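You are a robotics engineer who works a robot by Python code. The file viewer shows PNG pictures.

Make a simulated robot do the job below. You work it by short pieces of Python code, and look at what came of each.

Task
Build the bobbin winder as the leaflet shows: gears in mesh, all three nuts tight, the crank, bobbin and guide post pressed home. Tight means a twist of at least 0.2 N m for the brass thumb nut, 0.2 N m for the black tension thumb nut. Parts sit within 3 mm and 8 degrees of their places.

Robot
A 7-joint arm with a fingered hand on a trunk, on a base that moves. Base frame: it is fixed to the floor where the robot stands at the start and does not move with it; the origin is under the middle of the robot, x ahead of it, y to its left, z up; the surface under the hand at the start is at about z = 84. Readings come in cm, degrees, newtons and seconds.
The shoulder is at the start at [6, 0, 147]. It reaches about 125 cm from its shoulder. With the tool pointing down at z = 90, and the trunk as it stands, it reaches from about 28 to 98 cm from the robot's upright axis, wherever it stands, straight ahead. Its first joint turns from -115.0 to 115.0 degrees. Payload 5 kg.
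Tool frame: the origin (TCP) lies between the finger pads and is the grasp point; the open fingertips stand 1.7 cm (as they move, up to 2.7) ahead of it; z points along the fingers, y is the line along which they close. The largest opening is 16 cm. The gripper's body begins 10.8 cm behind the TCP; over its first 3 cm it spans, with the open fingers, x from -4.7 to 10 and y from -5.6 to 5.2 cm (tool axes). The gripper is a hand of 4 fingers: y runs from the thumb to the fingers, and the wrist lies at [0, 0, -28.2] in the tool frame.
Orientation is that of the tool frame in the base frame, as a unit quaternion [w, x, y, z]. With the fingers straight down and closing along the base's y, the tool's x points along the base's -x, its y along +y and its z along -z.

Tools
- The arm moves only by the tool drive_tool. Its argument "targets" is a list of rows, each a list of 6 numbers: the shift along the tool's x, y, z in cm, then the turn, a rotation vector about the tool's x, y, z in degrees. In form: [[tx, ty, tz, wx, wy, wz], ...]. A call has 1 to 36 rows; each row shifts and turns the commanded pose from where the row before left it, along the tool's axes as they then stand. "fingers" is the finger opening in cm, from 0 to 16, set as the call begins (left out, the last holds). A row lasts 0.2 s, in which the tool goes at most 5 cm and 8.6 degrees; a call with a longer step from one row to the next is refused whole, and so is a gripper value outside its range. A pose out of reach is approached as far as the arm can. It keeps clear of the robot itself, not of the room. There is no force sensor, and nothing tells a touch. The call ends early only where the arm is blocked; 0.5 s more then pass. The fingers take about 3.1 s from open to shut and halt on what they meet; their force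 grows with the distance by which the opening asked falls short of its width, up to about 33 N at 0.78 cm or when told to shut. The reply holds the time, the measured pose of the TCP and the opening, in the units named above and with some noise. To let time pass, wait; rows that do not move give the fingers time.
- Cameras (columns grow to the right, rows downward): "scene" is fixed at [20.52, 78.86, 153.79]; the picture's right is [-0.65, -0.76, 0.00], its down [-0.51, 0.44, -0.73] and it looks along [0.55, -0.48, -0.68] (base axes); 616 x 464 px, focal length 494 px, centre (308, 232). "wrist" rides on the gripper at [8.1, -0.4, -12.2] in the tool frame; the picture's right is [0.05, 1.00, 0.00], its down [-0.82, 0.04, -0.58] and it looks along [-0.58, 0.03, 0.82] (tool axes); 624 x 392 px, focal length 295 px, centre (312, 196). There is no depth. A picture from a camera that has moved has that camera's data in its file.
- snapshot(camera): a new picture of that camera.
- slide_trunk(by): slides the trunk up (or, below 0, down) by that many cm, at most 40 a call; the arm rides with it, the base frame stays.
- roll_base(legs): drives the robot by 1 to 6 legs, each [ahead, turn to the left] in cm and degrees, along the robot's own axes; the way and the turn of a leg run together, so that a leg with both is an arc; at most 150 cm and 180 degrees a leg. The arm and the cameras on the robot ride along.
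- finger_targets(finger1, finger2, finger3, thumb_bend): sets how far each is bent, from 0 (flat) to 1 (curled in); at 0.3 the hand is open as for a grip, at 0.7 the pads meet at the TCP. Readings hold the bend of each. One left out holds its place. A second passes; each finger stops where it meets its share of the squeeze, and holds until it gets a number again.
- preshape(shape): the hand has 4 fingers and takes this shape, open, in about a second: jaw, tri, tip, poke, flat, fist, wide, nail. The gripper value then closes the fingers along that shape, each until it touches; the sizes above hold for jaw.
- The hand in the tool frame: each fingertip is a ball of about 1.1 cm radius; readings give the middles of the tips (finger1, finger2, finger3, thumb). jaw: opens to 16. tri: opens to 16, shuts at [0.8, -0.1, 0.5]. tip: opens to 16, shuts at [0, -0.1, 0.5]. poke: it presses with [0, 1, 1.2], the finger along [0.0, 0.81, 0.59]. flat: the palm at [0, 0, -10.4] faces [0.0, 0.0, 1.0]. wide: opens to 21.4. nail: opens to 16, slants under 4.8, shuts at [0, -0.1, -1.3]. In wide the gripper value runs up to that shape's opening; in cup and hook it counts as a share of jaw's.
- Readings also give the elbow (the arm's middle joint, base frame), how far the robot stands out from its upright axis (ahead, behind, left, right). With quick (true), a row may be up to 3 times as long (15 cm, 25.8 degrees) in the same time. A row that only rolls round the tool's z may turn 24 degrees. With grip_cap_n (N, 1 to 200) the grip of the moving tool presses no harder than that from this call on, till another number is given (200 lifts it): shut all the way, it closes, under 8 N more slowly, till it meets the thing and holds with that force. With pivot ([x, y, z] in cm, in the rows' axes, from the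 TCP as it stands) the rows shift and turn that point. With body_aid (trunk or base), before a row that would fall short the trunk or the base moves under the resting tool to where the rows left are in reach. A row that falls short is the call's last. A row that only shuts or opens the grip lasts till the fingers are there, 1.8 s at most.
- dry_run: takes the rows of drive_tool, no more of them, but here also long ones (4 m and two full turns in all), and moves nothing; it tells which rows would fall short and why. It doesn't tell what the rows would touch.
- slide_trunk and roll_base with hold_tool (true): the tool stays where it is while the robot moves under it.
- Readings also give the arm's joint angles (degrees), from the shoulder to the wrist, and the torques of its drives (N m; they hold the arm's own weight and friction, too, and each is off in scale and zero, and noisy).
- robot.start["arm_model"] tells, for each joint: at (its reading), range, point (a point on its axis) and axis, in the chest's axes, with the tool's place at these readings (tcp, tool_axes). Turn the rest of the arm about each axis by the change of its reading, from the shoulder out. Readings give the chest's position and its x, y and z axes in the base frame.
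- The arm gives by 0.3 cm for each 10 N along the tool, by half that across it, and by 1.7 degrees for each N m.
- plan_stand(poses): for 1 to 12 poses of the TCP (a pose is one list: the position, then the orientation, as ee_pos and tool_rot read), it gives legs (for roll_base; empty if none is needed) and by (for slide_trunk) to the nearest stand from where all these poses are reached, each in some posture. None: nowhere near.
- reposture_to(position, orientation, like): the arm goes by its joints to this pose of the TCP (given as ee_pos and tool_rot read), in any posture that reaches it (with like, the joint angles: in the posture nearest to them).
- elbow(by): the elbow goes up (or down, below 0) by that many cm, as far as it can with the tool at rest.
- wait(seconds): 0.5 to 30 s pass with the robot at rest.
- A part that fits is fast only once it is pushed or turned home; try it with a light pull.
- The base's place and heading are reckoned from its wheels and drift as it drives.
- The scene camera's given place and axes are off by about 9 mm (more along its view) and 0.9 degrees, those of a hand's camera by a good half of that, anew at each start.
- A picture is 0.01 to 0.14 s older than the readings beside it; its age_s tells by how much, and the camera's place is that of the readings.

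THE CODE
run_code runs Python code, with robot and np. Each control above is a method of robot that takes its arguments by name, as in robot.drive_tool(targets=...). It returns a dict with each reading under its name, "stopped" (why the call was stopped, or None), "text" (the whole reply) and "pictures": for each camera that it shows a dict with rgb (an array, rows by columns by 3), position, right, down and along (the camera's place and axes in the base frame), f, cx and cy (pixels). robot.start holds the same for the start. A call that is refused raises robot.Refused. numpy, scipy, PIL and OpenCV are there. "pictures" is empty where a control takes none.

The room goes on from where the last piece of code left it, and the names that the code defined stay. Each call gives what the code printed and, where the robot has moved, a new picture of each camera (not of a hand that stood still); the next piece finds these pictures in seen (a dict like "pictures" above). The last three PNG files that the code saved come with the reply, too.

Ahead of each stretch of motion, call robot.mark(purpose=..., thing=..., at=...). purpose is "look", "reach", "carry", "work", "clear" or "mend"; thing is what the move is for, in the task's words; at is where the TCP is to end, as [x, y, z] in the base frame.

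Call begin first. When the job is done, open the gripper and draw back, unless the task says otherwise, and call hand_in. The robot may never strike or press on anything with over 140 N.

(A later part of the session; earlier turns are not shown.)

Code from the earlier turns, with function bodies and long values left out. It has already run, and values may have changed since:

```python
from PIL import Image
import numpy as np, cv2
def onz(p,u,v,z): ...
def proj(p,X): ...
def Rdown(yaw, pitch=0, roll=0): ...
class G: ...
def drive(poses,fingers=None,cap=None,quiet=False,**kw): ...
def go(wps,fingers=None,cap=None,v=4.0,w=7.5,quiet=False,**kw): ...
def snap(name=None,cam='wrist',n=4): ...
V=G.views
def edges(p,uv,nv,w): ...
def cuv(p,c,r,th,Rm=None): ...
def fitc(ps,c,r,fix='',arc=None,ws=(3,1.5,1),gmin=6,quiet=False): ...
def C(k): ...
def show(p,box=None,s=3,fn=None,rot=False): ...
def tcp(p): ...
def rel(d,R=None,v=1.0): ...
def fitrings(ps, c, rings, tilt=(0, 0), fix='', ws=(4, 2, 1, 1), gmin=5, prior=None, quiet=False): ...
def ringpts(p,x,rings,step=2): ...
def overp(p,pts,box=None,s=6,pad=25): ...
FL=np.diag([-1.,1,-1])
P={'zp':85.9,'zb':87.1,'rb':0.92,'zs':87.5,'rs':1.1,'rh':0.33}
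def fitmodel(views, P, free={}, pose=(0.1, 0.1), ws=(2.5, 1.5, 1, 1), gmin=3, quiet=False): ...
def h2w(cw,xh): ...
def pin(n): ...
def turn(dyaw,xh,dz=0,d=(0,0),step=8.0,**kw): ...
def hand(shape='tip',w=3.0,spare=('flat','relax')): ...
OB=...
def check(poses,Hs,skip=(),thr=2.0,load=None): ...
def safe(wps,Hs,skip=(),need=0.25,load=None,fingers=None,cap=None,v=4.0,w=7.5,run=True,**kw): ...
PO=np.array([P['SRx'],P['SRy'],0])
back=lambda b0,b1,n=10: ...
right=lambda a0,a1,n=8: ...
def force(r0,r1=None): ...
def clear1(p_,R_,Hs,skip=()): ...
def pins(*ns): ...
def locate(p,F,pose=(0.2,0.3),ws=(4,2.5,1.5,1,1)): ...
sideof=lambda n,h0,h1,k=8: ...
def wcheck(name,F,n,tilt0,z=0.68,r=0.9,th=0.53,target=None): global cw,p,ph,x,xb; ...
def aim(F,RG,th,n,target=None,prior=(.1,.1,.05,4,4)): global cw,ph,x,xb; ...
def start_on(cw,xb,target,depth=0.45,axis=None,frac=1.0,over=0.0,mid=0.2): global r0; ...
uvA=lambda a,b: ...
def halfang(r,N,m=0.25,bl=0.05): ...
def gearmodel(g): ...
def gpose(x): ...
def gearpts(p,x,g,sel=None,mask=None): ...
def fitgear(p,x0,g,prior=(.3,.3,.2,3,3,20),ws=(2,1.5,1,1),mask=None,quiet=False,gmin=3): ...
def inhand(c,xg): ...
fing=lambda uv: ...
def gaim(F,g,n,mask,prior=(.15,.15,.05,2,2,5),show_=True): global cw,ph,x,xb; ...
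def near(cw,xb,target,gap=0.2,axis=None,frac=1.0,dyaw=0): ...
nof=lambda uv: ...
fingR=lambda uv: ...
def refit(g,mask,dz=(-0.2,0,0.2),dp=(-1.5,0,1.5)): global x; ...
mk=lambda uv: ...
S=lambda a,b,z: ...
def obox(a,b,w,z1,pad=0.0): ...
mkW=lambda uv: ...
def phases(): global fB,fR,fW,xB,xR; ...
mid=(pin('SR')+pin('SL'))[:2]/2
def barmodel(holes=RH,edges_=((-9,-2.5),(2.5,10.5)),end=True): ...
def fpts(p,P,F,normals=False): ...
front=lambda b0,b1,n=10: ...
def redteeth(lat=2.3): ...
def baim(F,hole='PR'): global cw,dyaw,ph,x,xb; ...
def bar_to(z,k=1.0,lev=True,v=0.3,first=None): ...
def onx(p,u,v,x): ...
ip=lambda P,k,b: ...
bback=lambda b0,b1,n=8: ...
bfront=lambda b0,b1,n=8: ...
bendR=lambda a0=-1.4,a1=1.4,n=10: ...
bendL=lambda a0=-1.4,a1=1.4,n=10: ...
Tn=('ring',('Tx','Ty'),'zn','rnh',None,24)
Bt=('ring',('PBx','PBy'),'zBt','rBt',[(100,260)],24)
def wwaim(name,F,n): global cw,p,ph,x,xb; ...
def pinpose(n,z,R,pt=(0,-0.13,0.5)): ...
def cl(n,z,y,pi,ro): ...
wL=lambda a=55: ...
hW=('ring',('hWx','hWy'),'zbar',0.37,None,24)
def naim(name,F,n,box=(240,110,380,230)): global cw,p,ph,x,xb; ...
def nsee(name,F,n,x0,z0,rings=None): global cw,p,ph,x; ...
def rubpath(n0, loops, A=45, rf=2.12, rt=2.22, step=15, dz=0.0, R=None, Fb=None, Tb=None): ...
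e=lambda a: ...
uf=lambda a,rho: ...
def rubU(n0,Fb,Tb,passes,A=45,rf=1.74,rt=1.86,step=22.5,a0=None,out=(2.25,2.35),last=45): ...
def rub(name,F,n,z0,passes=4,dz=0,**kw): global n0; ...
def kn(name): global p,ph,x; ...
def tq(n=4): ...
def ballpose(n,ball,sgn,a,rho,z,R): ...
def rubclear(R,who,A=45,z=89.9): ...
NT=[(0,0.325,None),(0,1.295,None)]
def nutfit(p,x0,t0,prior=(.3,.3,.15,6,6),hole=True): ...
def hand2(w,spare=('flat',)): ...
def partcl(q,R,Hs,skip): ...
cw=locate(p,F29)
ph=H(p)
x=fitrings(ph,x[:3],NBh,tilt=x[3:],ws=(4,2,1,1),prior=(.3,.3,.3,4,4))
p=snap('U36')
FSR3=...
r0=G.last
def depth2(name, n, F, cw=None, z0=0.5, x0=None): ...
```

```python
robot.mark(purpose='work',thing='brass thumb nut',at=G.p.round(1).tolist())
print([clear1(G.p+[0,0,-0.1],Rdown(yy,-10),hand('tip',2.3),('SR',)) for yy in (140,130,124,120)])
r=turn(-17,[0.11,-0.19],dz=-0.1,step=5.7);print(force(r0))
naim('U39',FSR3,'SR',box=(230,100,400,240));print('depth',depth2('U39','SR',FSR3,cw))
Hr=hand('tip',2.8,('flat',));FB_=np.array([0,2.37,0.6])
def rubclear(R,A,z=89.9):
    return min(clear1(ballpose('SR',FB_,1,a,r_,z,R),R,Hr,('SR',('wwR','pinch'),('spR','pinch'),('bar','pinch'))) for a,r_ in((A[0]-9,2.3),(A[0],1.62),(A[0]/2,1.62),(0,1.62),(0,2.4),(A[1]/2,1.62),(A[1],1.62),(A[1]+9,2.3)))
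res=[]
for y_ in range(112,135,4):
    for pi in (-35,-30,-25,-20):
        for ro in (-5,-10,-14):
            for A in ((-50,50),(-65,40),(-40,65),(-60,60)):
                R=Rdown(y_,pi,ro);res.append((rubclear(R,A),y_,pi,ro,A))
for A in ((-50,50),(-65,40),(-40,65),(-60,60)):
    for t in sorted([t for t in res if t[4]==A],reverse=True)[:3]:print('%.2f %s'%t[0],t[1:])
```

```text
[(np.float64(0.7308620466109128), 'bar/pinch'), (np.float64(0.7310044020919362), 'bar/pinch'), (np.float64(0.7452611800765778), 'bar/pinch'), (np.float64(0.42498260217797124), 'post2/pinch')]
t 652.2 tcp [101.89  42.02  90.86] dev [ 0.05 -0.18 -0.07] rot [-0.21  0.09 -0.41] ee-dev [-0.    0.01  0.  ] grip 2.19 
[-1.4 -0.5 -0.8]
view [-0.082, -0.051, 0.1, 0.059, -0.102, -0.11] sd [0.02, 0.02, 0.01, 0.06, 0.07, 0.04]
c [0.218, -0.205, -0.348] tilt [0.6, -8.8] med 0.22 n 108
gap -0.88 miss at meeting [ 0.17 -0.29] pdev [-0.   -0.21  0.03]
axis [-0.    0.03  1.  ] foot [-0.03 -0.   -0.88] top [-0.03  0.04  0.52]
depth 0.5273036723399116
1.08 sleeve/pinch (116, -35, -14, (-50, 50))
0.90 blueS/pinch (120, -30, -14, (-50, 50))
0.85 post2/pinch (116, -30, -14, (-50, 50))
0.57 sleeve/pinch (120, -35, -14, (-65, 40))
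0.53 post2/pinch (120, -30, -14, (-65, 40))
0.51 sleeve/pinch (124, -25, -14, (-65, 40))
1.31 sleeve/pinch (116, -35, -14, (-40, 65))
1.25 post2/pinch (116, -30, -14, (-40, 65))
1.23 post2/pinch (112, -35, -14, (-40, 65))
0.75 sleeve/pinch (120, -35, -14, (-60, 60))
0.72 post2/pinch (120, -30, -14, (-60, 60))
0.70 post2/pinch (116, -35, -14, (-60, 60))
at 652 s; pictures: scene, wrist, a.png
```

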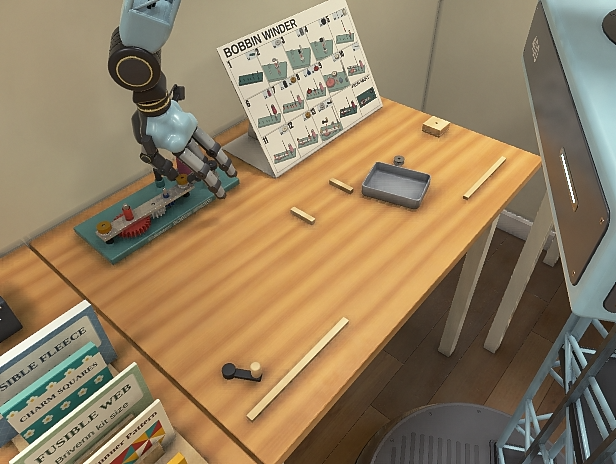

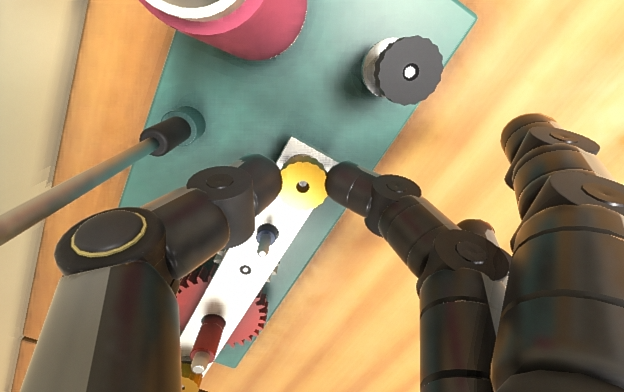

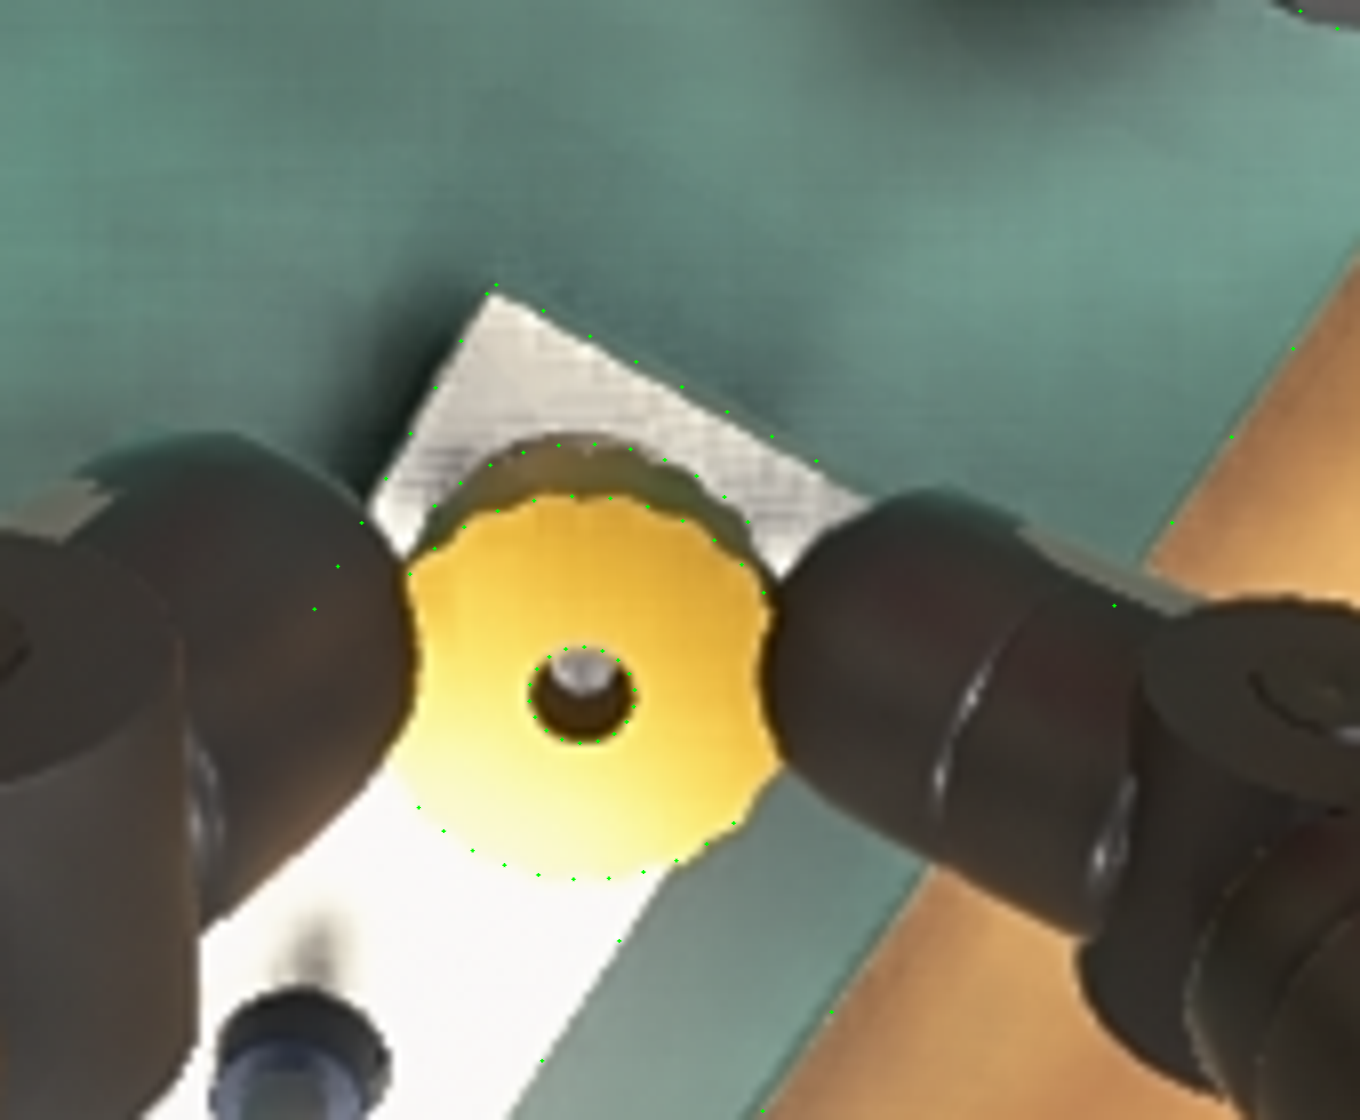

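```python
Rr=Rdown(117,-31,-13);Ml=Rdown(117)@FL
drive([(G.p.copy(),G.R.copy())],fingers=3.0,cap=14,quiet=True);print(G.last['fingertips'])
FB_=np.array([0,2.45,0.6]);pdv=np.array([-0.03,-0.2,0.02])
def rp(a,rho,z,R=None): return np.r_[pin('SR')[:2],z]+Ml@np.r_[rho*e(a),0]-(Rr if R is None else R)@FB_-pdv
pn=rp(0,2.5,90.05)
safe([(pn,Rr,0.3)],hand('tip',3.0,('flat',)),skip=('SR',('wwR','pinch')),need=0.3,w=6)
p=snap('U40');cw=locate(p,FSR3);print('pdev',h2w(cw,[0,0,0])-G.p,'ball rel',Ml.T@(h2w(cw,FL@np.array(G.last['fingertips'][1]))-pin('SR')),G.last['joint angles'])
y=fitrings(cw,pin('SR')+[0,0,0.5],[(0,0.33,None),(0,1.312,None)],fix='ab',ws=(4,2,1,1))
overp(cw,np.r_[fpts(cw,P,FSR3),ringpts(cw,y,NT)],box=(150,0,520,330),s=4).save('a.png');show(p,(290,168,316,194),30,'b.png')
```

```text
[[2.99, 11.94, -1.05], [0.01, 2.49, 0.58], [-2.98, 11.89, -1.01], [0.02, -2.81, 0.36]]
clear: bar/pinch 0.6@6, post2/pinch 0.8@0, eyelet/body 0.9@0, post2/body 1.4@0, spR/pinch 1.5@6, sleeve/pinch 1.9@0, blueS/pinch 1.9@6 of 7
t 655.6 tcp [101.42  42.78  91.06] dev [-0.09 -0.02  0.05] rot [-0.06  0.06 -0.45] ee-dev [-0.02  0.15 -0.01] grip 3.0 
view [-0.029, -0.105, -0.154, -0.263, -0.414, 0.082] sd [0.02, 0.02, 0.02, 0.06, 0.07, 0.04]
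pdev [-0.02 -0.18 -0.09] ball rel [ 0.01  2.52 -0.11] [2.0, 74.8, -15.1, 92.3, -84.7, 16.8, -96.7]
c [101.934, 42.189, 90.494] tilt [0.0, 0.0] med 0.23 n 108
at 656 s; pictures: scene, wrist, a.png, b.png
```

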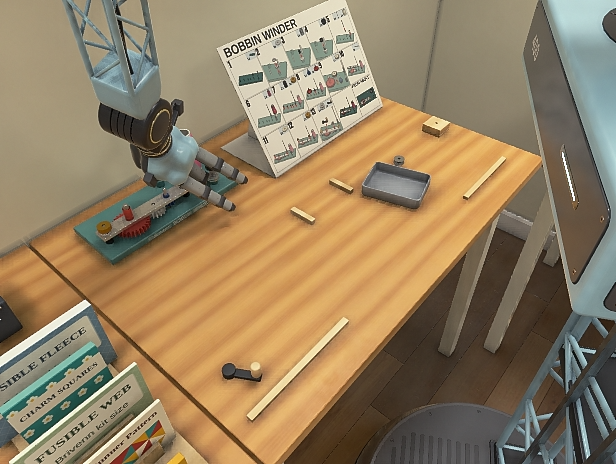

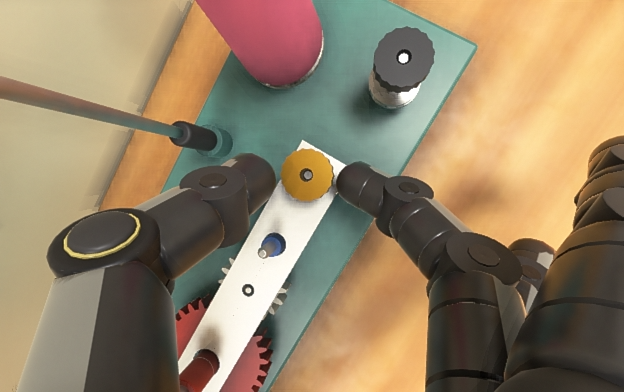

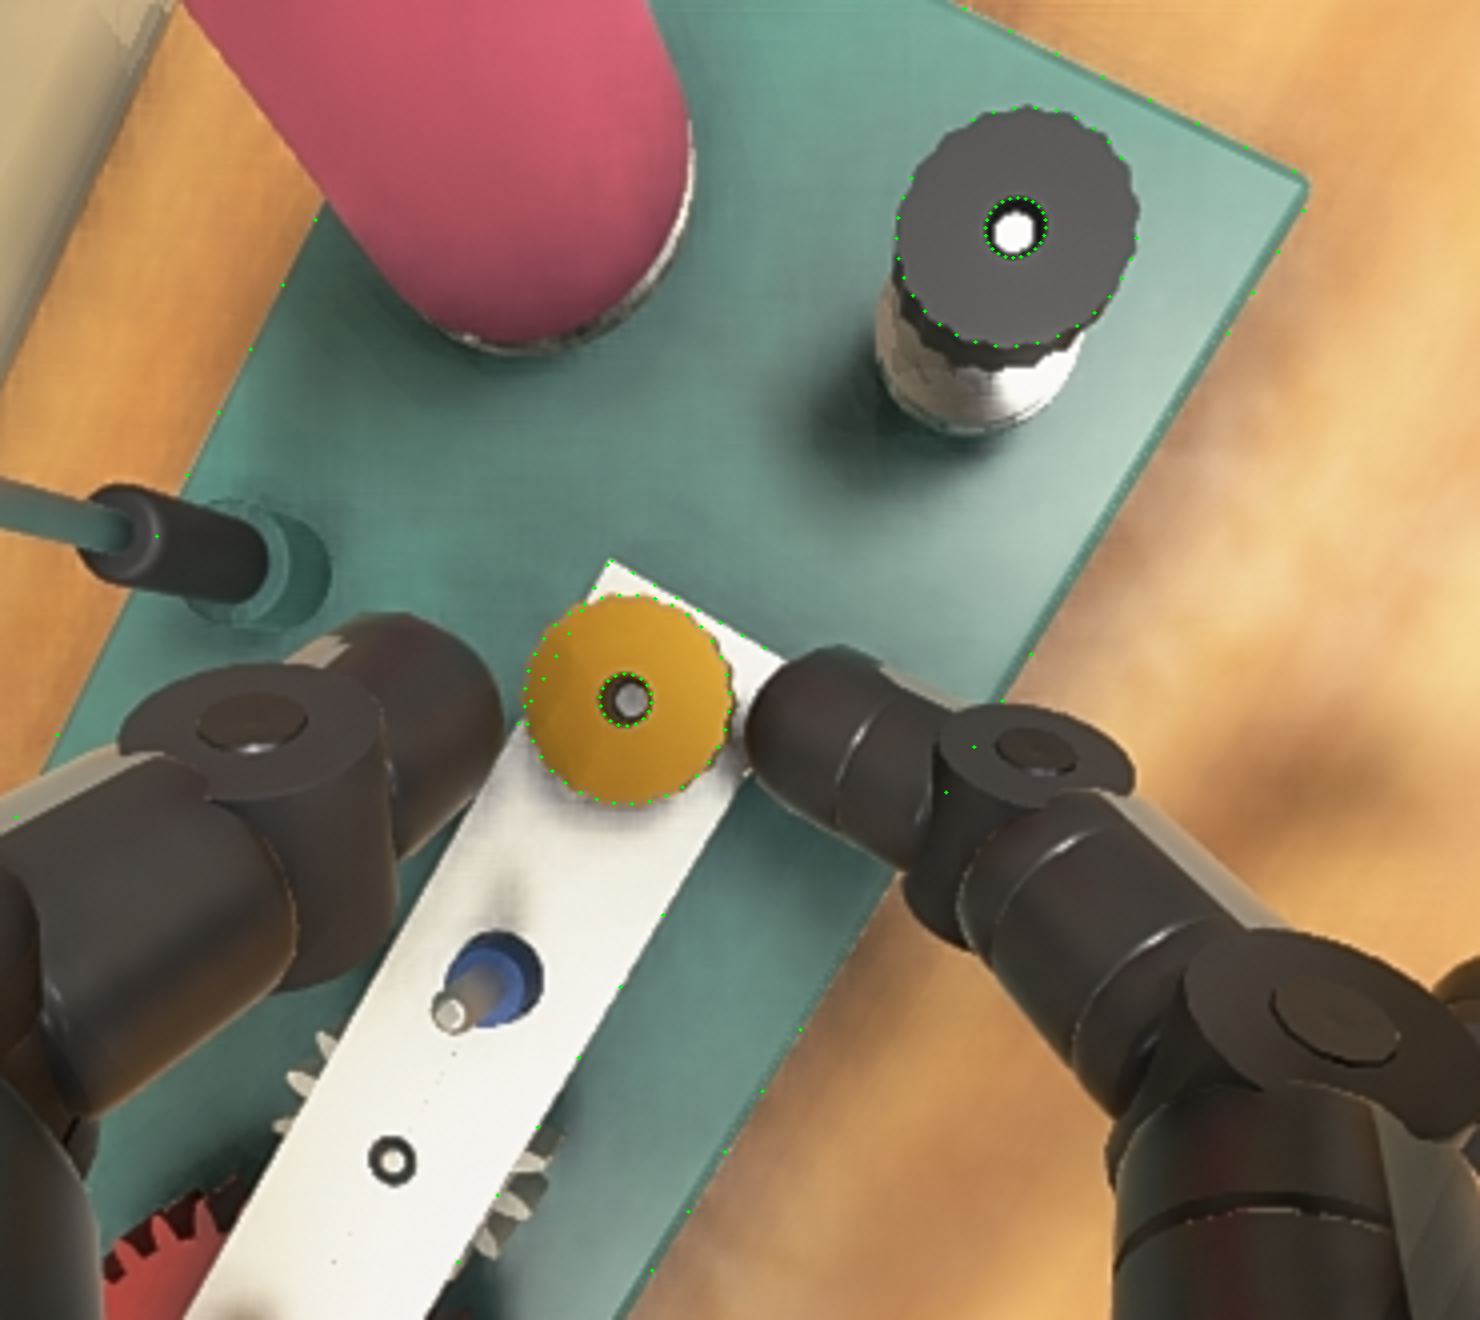

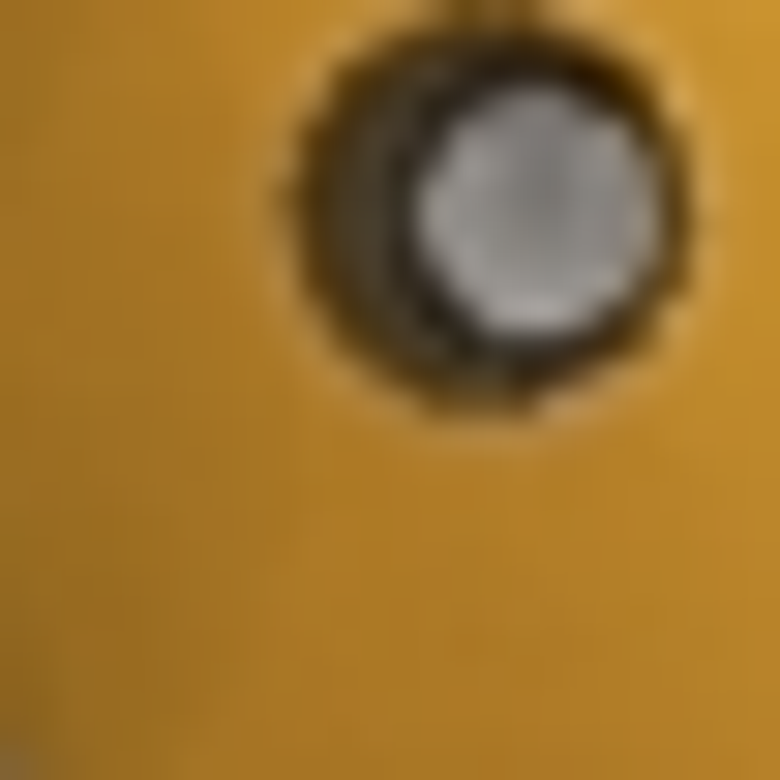

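```python
def rsee(name):
    global p,cw,y,pdv
    p=snap(name);_,(cw,)=fitmodel([(C(p),FSR3)],P,pose=(0.2,0.3),ws=(4,2.5,1.5,1,1),quiet=True)
    y=fitrings(cw,pin('SR')+[0,0,0.35],[(0,0.33,None),(0,1.312,None)],fix='ab',ws=(4,2,1,1),quiet=True)
    a=fitc(cw,y[:3],0.33,fix='z',ws=(1.5,1),quiet=True);v=a[:3]-cw['position'];v/=-v[2]
    b=min([fitc(cw,a[:3]-np.r_[v[:2]*d0,0],0.21,fix='zr',ws=(1.2,1,1),quiet=True) for d0 in(0.3,)],key=lambda q:0)
    d=-(b[:2]-a[:2])@v[:2]/(v[:2]@v[:2])
    th=np.radians(np.arange(0,360,1.0));uv,n=cuv(cw,y[:3],1.3,th);ed,g=edges(cw,uv,n,1.5);er=np.sum((ed-uv)*n,1);k=(g>4);f=np.mean((er-er[k].mean())[k]*np.exp(-18j*th[k]))
    print(name,'top-pin',y[:3]-pin('SR'),'depth %.3f'%d,'view %.1f'%np.degrees(np.arctan(np.linalg.norm(v[:2]))),'world phase %.1f (%.2f)'%(np.degrees(-np.angle(f))/18%20,abs(f)),'pdev',h2w(cw,[0,0,0])-G.p,'tq7',G.last['joint torques'][6]);return d
rsee('U40')
pdv=np.array([-0.02,-0.18,-0.04])
LOOP=[(-30,2.42),(-50,2.25),(-40,1.62),(-14,1.62),(12,1.62),(39,1.62),(65,1.62),(75,2.3),(40,2.48),(0,2.48)]
def rubR(name,n,z):
    ps=[(rp(a,r_,z),Rr) for a,r_ in LOOP]*n;m_=check(ps[:10],hand('tip',3.0,('flat',)),skip=('SR',('wwR','pinch'),('bar','pinch'),('spR','pinch')));assert m_>0.5
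    drive(ps,quiet=True);return rsee(name)
robot.mark(purpose='work',thing='brass thumb nut',at=G.p.round(1).tolist())
rubR('U41',3,90.0);show(p,(260,130,360,220),10,'a.png')
```

```text
U40 top-pin [-0.03 -0.    0.44] depth 0.371 view 10.5 world phase 14.6 (0.22) pdev [-0.02 -0.18 -0.09] tq7 -0.13
clear: blueS/pinch 1.0@8, sleeve/pinch 1.1@2, post2/pinch 1.2@1, blueH/pinch 1.5@7, blueG/pinch 1.7@7 of 10
U41 top-pin [-0.03 -0.    0.38] depth 0.304 view 10.7 world phase 2.0 (0.19) pdev [-0.2  -0.12  0.15] tq7 0.15
at 662 s; pictures: scene, wrist, a.png
```

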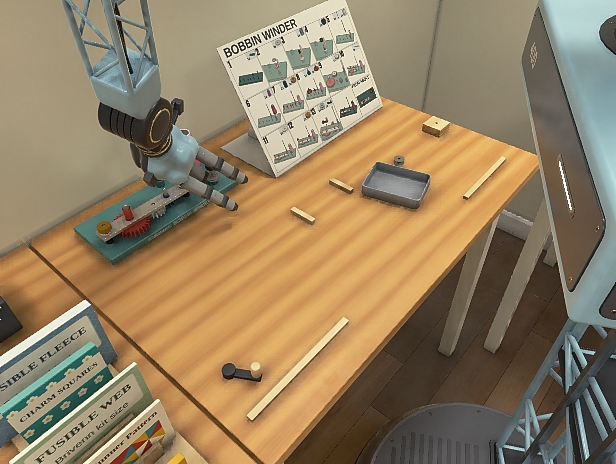

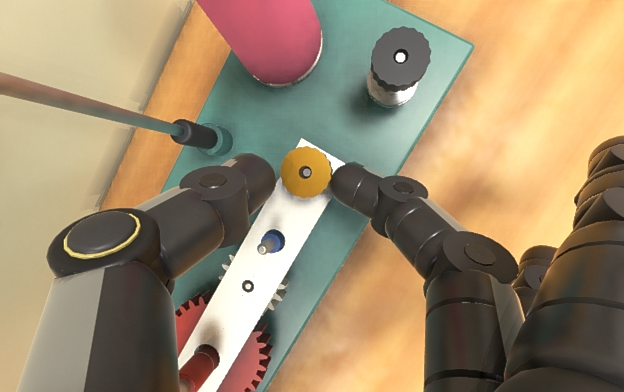

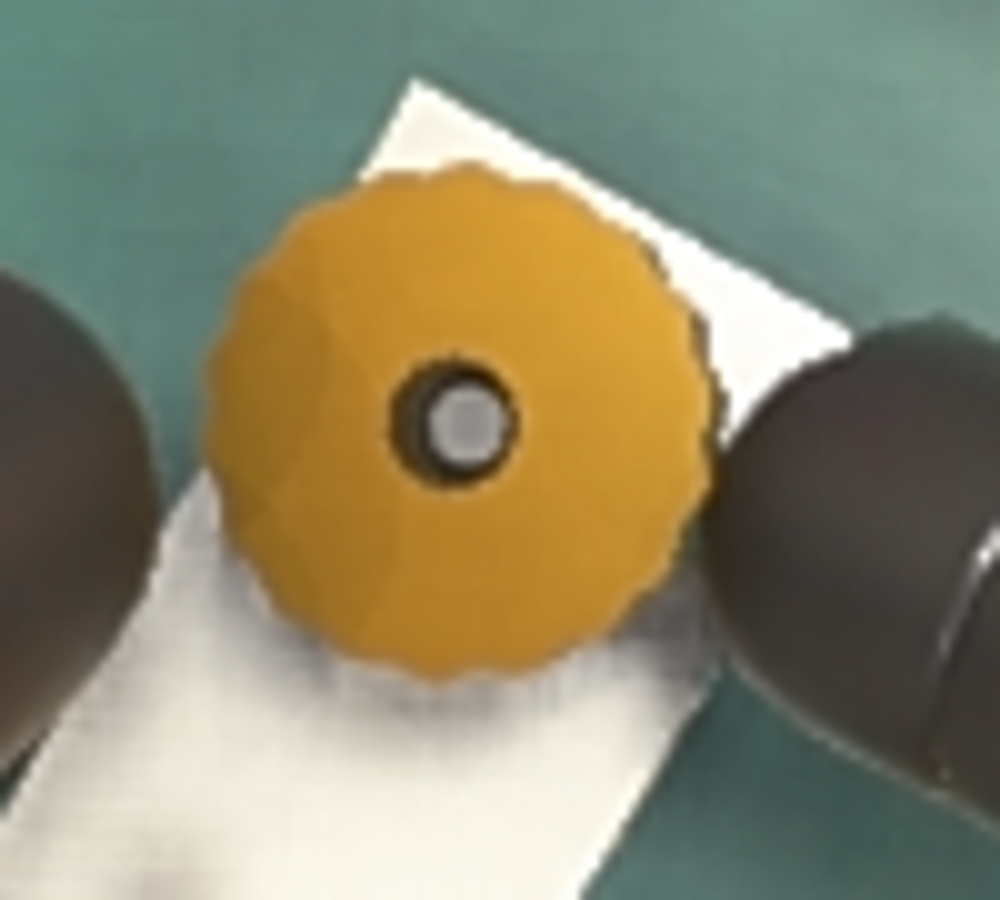

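```python
print(G.last['fingertips'])
pdv=np.array([-0.12,-0.15,0.08])
LOOP=[(-30,2.6),(-52,2.3),(-40,1.58),(-14,1.58),(12,1.58),(39,1.58),(65,1.58),(76,2.35),(40,2.65),(0,2.6)]
rubR('U42',3,89.9);print(G.last['fingertips'])
rubR('U43',3,89.85);print(G.last['fingertips']);show(p,(260,130,360,220),10,'a.png')
```

```text
[[3.02, 12.52, -1.47], [-0.01, 2.19, 0.6], [-3.08, 12.4, -1.52], [0.02, -2.8, 0.39]]
clear: blueS/pinch 0.9@8, sleeve/pinch 0.9@2, post2/pinch 1.0@1, blueH/pinch 1.4@7, blueG/pinch 1.4@7 of 10
U42 top-pin [-0.02 -0.04  0.3 ] depth 0.326 view 11.6 world phase 14.0 (0.15) pdev [-0.04 -0.45 -0.32] tq7 0.01
[[3.02, 12.52, -1.47], [0.01, 2.69, 0.63], [-3.08, 12.4, -1.52], [0.03, -2.73, 0.33]]
clear: blueS/pinch 0.9@8, sleeve/pinch 0.9@2, post2/pinch 1.0@1, blueH/pinch 1.4@7, blueG/pinch 1.4@7 of 10
U43 top-pin [-0.08  0.46  0.31] depth 0.342 view 11.6 world phase 17.2 (0.17) pdev [ 0.12 -0.27 -0.19] tq7 -0.07
[[3.02, 12.52, -1.47], [0.02, 2.52, 0.6], [-3.08, 12.4, -1.52], [0.03, -2.73, 0.33]]
at 675 s; pictures: scene, wrist, a.png
```

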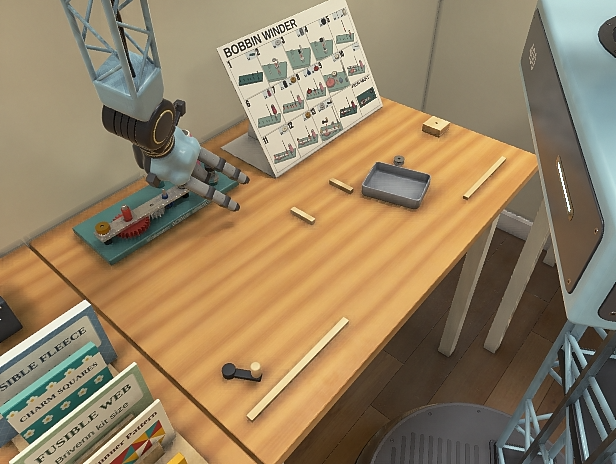

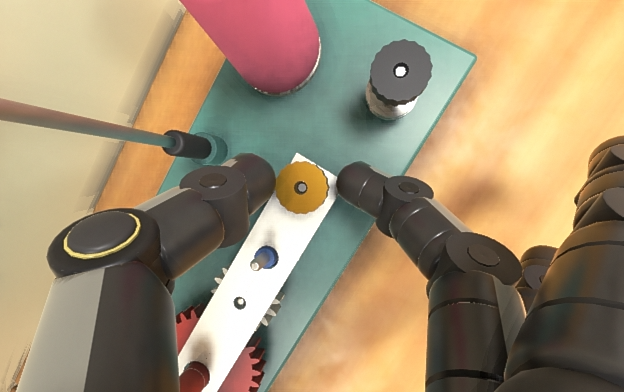

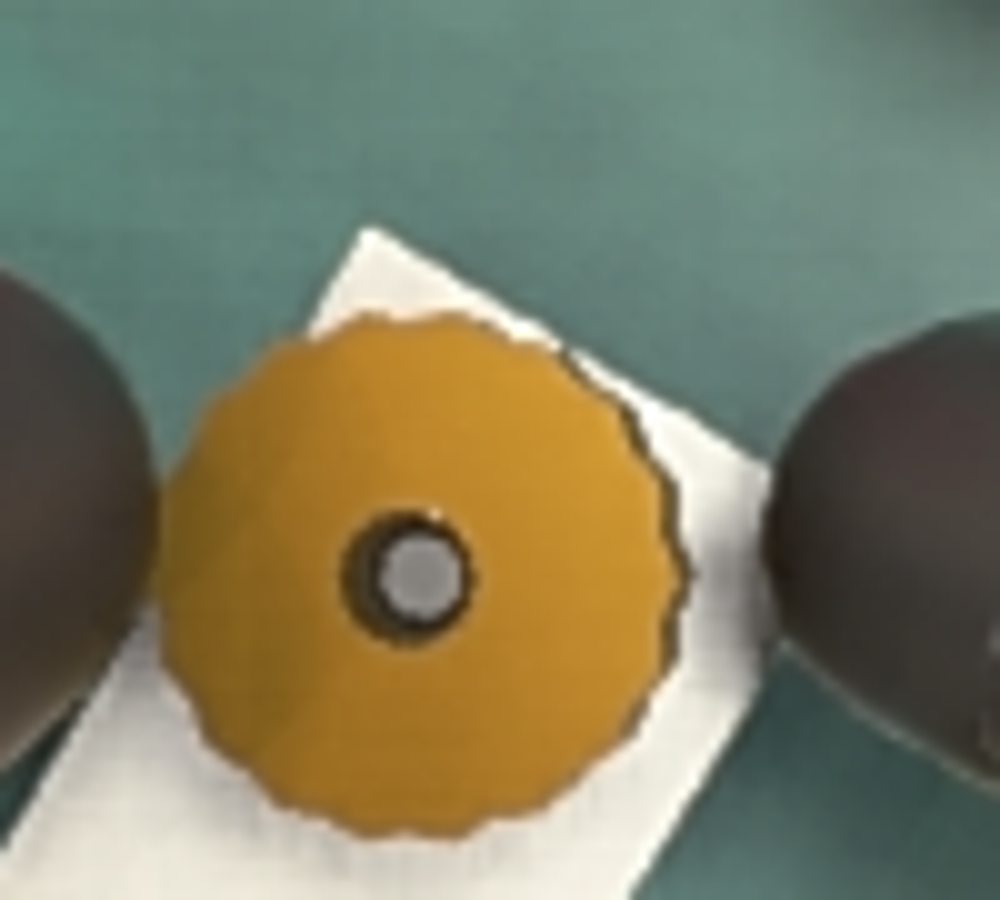

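```python
s3=snap('SU4','scene',n=8)
for box in ((70,215,125,268),(100,215,160,262),(260,40,330,150)):
    A_,B_=[cv2.cvtColor(s['rgb'],cv2.COLOR_RGB2GRAY)[box[1]:box[3],box[0]:box[2]].astype(np.float32) for s in(V['SU3'],s3)];print(cv2.phaseCorrelate(A_,B_))
W_=Image.new('RGB',(1800,700));W_.paste(show(V['SU3'],(68,200,158,270),10),(0,0));W_.paste(show(s3,(68,200,158,270),10),(900,0));W_.save('b.png')
for k in ('U40','U41','U42','U43'):
    c=C(V[k]);y=fitrings(c,onz(c,*{'U40':(306.5,175),'U41':(305.5,172.2),'U42':(304,183),'U43':(300.8,187.7)}[k],90.5),[(0,0.33,None),(0,1.312,None)],fix='abz',ws=(6,4,2,1,1))
    t=fitrings(c,pin('T')*[1,1,0]+[0,0,91.06],[(0,0.325,None),(0,1.295,None)],fix='abz',ws=(10,6,4,2,1,1));print(k,np.round(tcp(V[k])[0]-V[k]['cmd'][0],2),V[k]['read']['joint torques'])
```

```text
((-0.6935261427380794, 0.3758650160592616), 0.9411363377983187)
((-0.6638691966790695, 0.4297203825666571), 0.7978542824586232)
((-0.0044340299777374526, 0.005175525785062973), 0.9985951983266407)
c [101.882, 42.371, 90.5] tilt [0.0, 0.0] med 0.27 n 108
c [101.347, 35.437, 91.06] tilt [0.0, 0.0] med 0.34 n 108
U40 [-0.09 -0.02  0.05] [-1.04, -46.56, -6.44, -6.45, -0.2, 0.82, -0.13]
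c [102.01, 42.403, 90.5] tilt [0.0, 0.0] med 0.23 n 108
c [101.485, 35.564, 91.06] tilt [0.0, 0.0] med 0.33 n 108
U41 [-0.09  0.09  0.13] [-1.25, -45.93, -6.71, -7.3, -0.3, 0.88, 0.15]
c [101.865, 42.439, 90.5] tilt [0.0, 0.0] med 0.33 n 108
c [101.352, 35.611, 91.06] tilt [0.0, 0.0] med 0.32 n 108
U42 [-0.1  -0.15 -0.28] [-1.1, -47.17, -6.77, -6.57, -0.44, 0.85, 0.01]
c [101.856, 42.491, 90.5] tilt [0.0, 0.0] med 0.44 n 108
c [101.301, 35.713, 91.06] tilt [0.0, 0.0] med 0.27 n 108
U43 [ 0.13 -0.4  -0.29] [-0.64, -47.57, -7.61, -7.32, -0.16, 0.81, -0.07]
at 675 s; pictures: b.png
```

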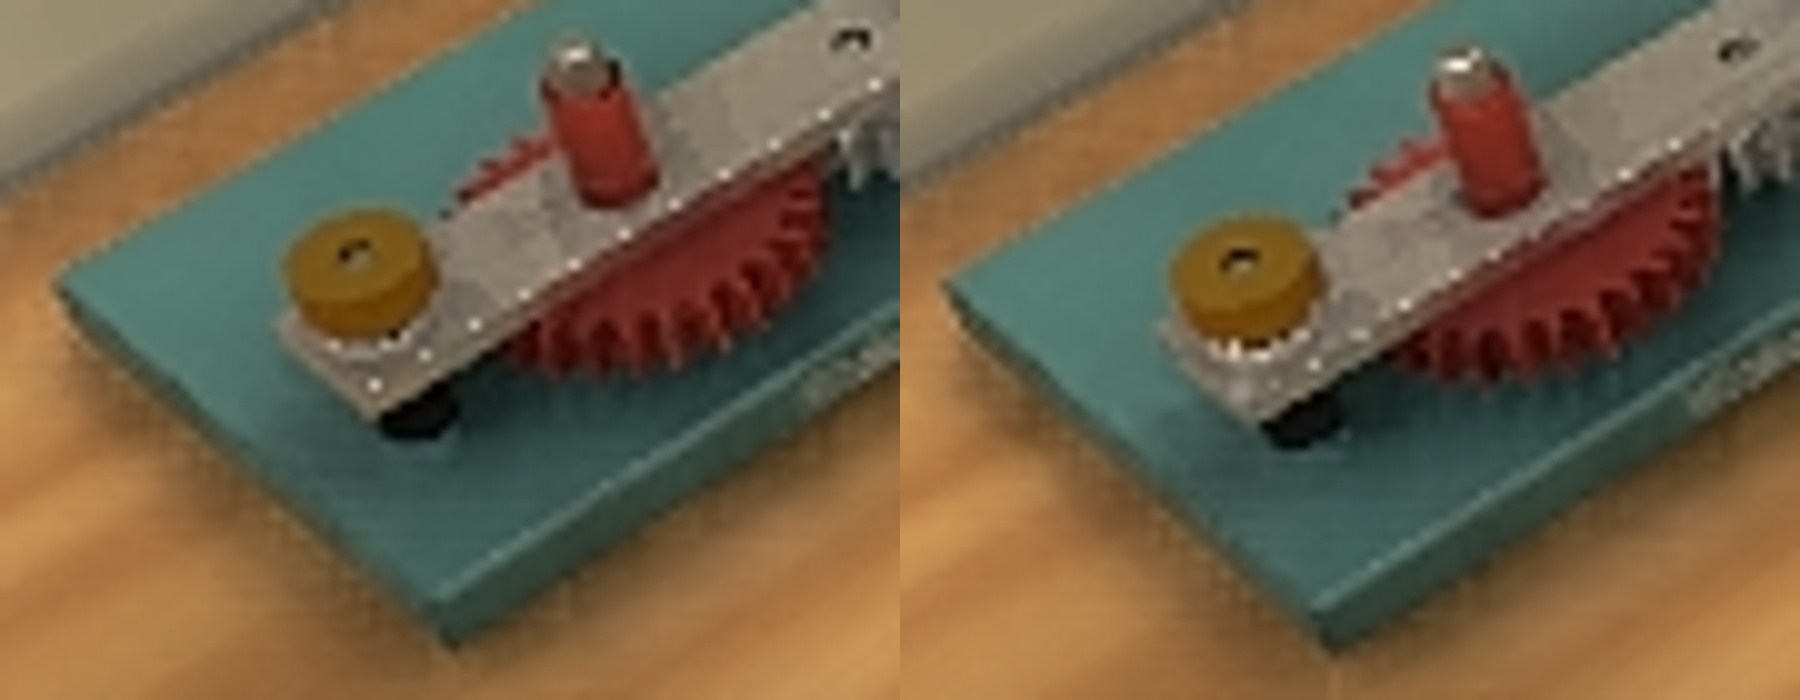

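```python
PLATE=[n for n in OB if n not in('table','wall','tray','books','bob','leaflet','rail','knob','hub','carm','blk1','blk2')]
def shc(c,d): return dict(c,position=np.array(c['position'])+np.r_[d,0])
out={}
for k,d in (('U40',(0,0)),('U41',(0,-0.1)),('U42',(0,-0.2)),('U43',(0.05,-0.35))):
    _,(cw,)=fitmodel([(shc(C(V[k]),d),FSR3+[hW,Bt])],P,pose=(0.3,0.3),ws=(6,4,2.5,1.5,1,1),quiet=True)
    y=fitrings(cw,pin('SR')+[0,0,0.35],[(0,0.33,None),(0,1.312,None)],fix='ab',ws=(4,2,1,1),quiet=True)
    th=np.radians(np.arange(0,360,1.0));uv,n=cuv(cw,np.r_[y[:2],90.45],1.3,th);ed,g=edges(cw,uv,n,1.5);er=np.sum((ed-uv)*n,1)
    A_=np.c_[np.ones(360),np.cos(th),np.sin(th),np.cos(2*th),np.sin(2*th),np.cos(18*th),np.sin(18*th),np.cos(36*th),np.sin(36*th)];co=np.linalg.lstsq(A_,er,rcond=None)[0]
    print(k,'top-pin',(y[:3]-pin('SR')).round(3),'mean radial px %.3f'%co[0],'phase %.1f'%(np.degrees(np.arctan2(co[6],co[5]))/18%20),'cam shift',(cw['position']-C(V[k])['position']).round(2),'ball',(Ml.T@(h2w(cw,FL@np.array(V[k]['read']['fingertips'][1]))-pin('SR'))).round(2));out[k]=cw
W_=Image.new('RGB',(1920,960))
for i,k in enumerate(out):
    u=proj(out[k],pin('SR')+[0,0,0.4]).round().astype(int);W_.paste(show(V[k],(u[0]-40,u[1]-40,u[0]+40,u[1]+40),6),(480*i,0));W_.paste(show(V[k],(u[0]-10,u[1]-10,u[0]+10,u[1]+10),24),(480*i,480))
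W_.save('a.png')
```

```text
U40 top-pin [-0.03  0.    0.45] mean radial px 0.352 phase 14.7 cam shift [-0.02 -0.12 -0.14] ball [ 0.02  2.53 -0.09]
U41 top-pin [-0.03  0.    0.39] mean radial px 0.253 phase 2.0 cam shift [-0.2  -0.16  0.03] ball [0.18 2.36 0.19]
U42 top-pin [-0.03 -0.03  0.34] mean radial px 0.249 phase 14.0 cam shift [-0.09 -0.21 -0.02] ball [-0.35  2.89 -0.6 ]
U43 top-pin [-0.02 -0.03  0.24] mean radial px 0.085 phase 17.4 cam shift [-0.07 -0.31  0.04] ball [-0.74  2.67 -0.53]
at 675 s; pictures: a.png
```

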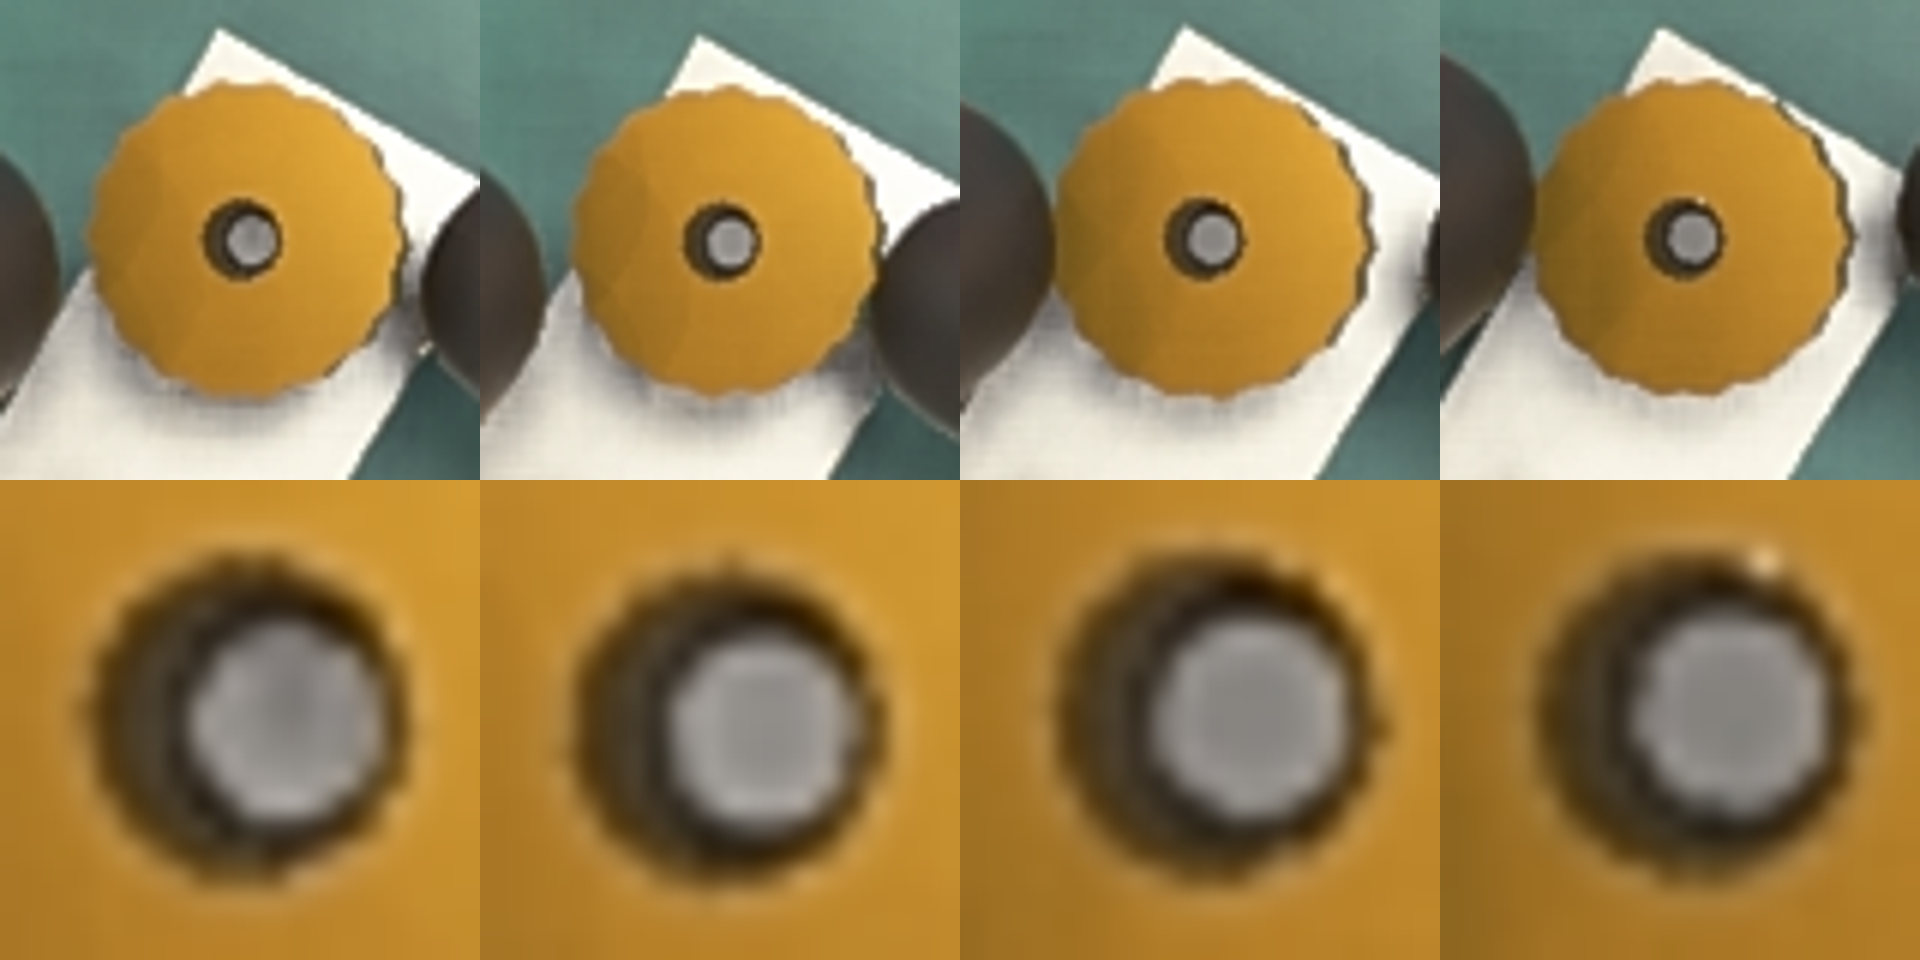

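```python
def moveplate(d):
    global PO,mid
    d=np.array(d,float)
    for k in P:
        if k.endswith('x') and k[:-1]+'y' in P:P[k]+=d[0];P[k[:-1]+'y']+=d[1]
    PO=PO+np.r_[d,0];mid=mid+d
    for n in PLATE:OB[n]=(lambda f:(lambda Q:f(Q-np.r_[d,0])))(OB[n])
moveplate((0.03,0.22))
def rsee(name):
    global p,cw,y
    p=snap(name);_,(cw,)=fitmodel([(C(p),FSR3+[hW,Bt])],P,pose=(0.3,0.3),ws=(8,6,4,2.5,1.5,1,1),quiet=True)
    y=fitrings(cw,pin('SR')+[0,0,0.3],[(0,0.33,None),(0,1.312,None)],fix='ab',ws=(4,2,1,1),quiet=True)
    th=np.radians(np.arange(0,360,1.0));uv,n=cuv(cw,np.r_[y[:2],90.45],1.3,th);ed,g=edges(cw,uv,n,1.5);er=np.sum((ed-uv)*n,1)
    A_=np.c_[np.ones(360),np.cos(th),np.sin(th),np.cos(2*th),np.sin(2*th),np.cos(18*th),np.sin(18*th),np.cos(36*th),np.sin(36*th)];co=np.linalg.lstsq(A_,er,rcond=None)[0]
    a=fitc(cw,y[:3],0.33,fix='z',ws=(1.5,1),quiet=True);v=a[:3]-cw['position'];v/=-v[2];b=fitc(cw,a[:3]-np.r_[v[:2]*0.25,0],0.21,fix='zr',ws=(1.2,1,1),quiet=True);d=-(b[:2]-a[:2])@v[:2]/(v[:2]@v[:2])
    print(name,'top-pin',(y[:3]-pin('SR')).round(2),'radial %.3f'%co[0],'depth %.2f'%d,'phase %.1f'%(np.degrees(np.arctan2(co[6],co[5]))/18%20),'cam shift',(cw['position']-C(p)['position']).round(2),'pdev',(h2w(cw,[0,0,0])-G.p).round(2),'finger',G.last['fingertips'][1],G.last['chest position'][2])
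pdv=np.array([-0.03,-0.18,-0.08])
LOOP=[(-24,2.55),(-44,2.45),(-50,2.1),(-38,1.68),(-15,1.64),(8,1.64),(31,1.64),(54,1.68),(68,2.05),(62,2.5),(32,2.58),(3,2.55)]
rubR('U44',3,89.98);show(p,(260,130,360,220),10,'a.png')
```

```text
clear: sleeve/pinch 1.1@2, post2/pinch 1.1@2, blueS/pinch 1.2@9, blueH/pinch 1.9@8, blueG/pinch 1.9@8 of 10
U44 top-pin [-0.   -0.03  0.16] radial -0.031 depth 0.29 phase 12.2 cam shift [-0.01 -0.17 -0.09] pdev [ 0.12 -0.23 -0.21] finger [0.01, 2.32, 0.51] 146.86
at 683 s; pictures: scene, wrist, a.png
```

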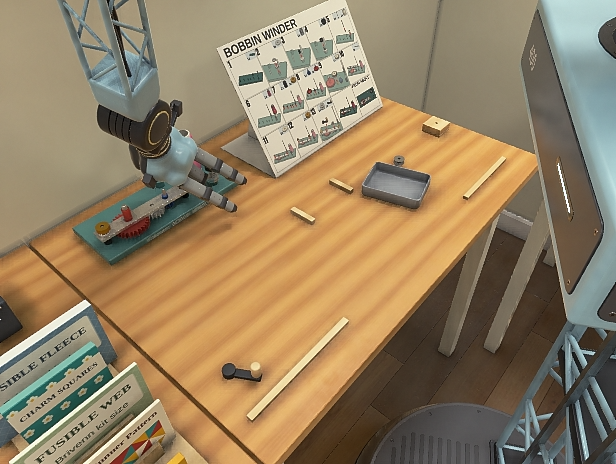

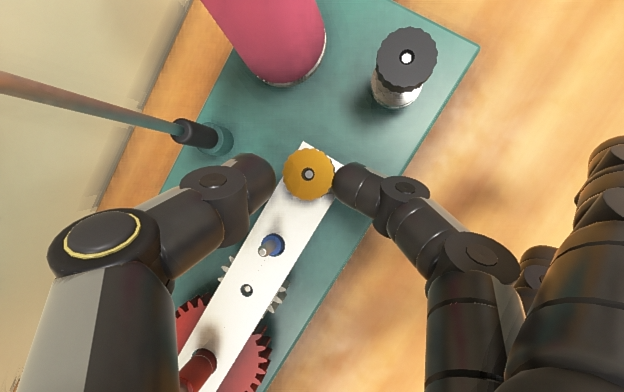

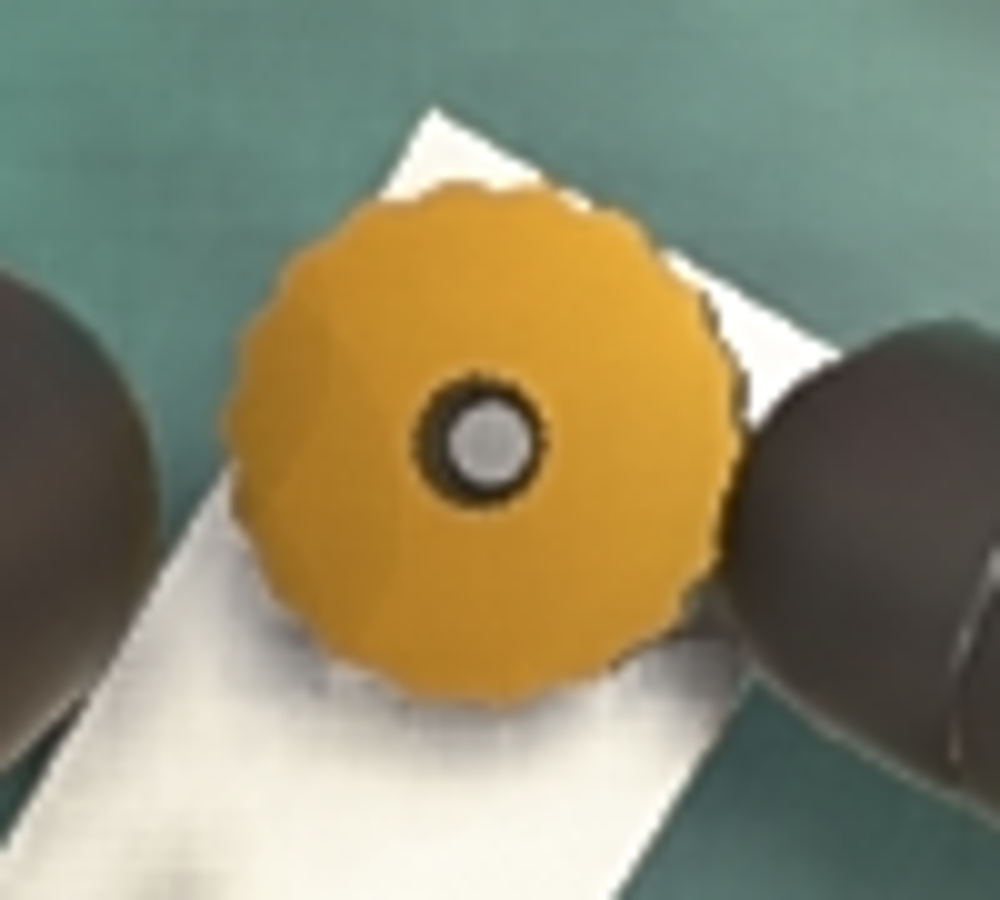

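```python
pdv=np.array([0.0,-0.18,-0.1]);print((h2w(cw,[0,0,0])-G.p))
rubR('U45',3,89.95)
```

```text
[ 0.12 -0.23 -0.21]
clear: sleeve/pinch 1.1@2, blueS/pinch 1.2@9, post2/pinch 1.2@2, blueH/pinch 1.8@9, blueG/pinch 1.9@8 of 10
U45 top-pin [-0.03 -0.02  0.04] radial -0.339 depth 0.30 phase 12.8 cam shift [ 0.13 -0.16 -0.08] pdev [ 0.11 -0.19 -0.17] finger [0.03, 2.2, 0.48] 147.31
at 690 s; pictures: scene, wrist
```

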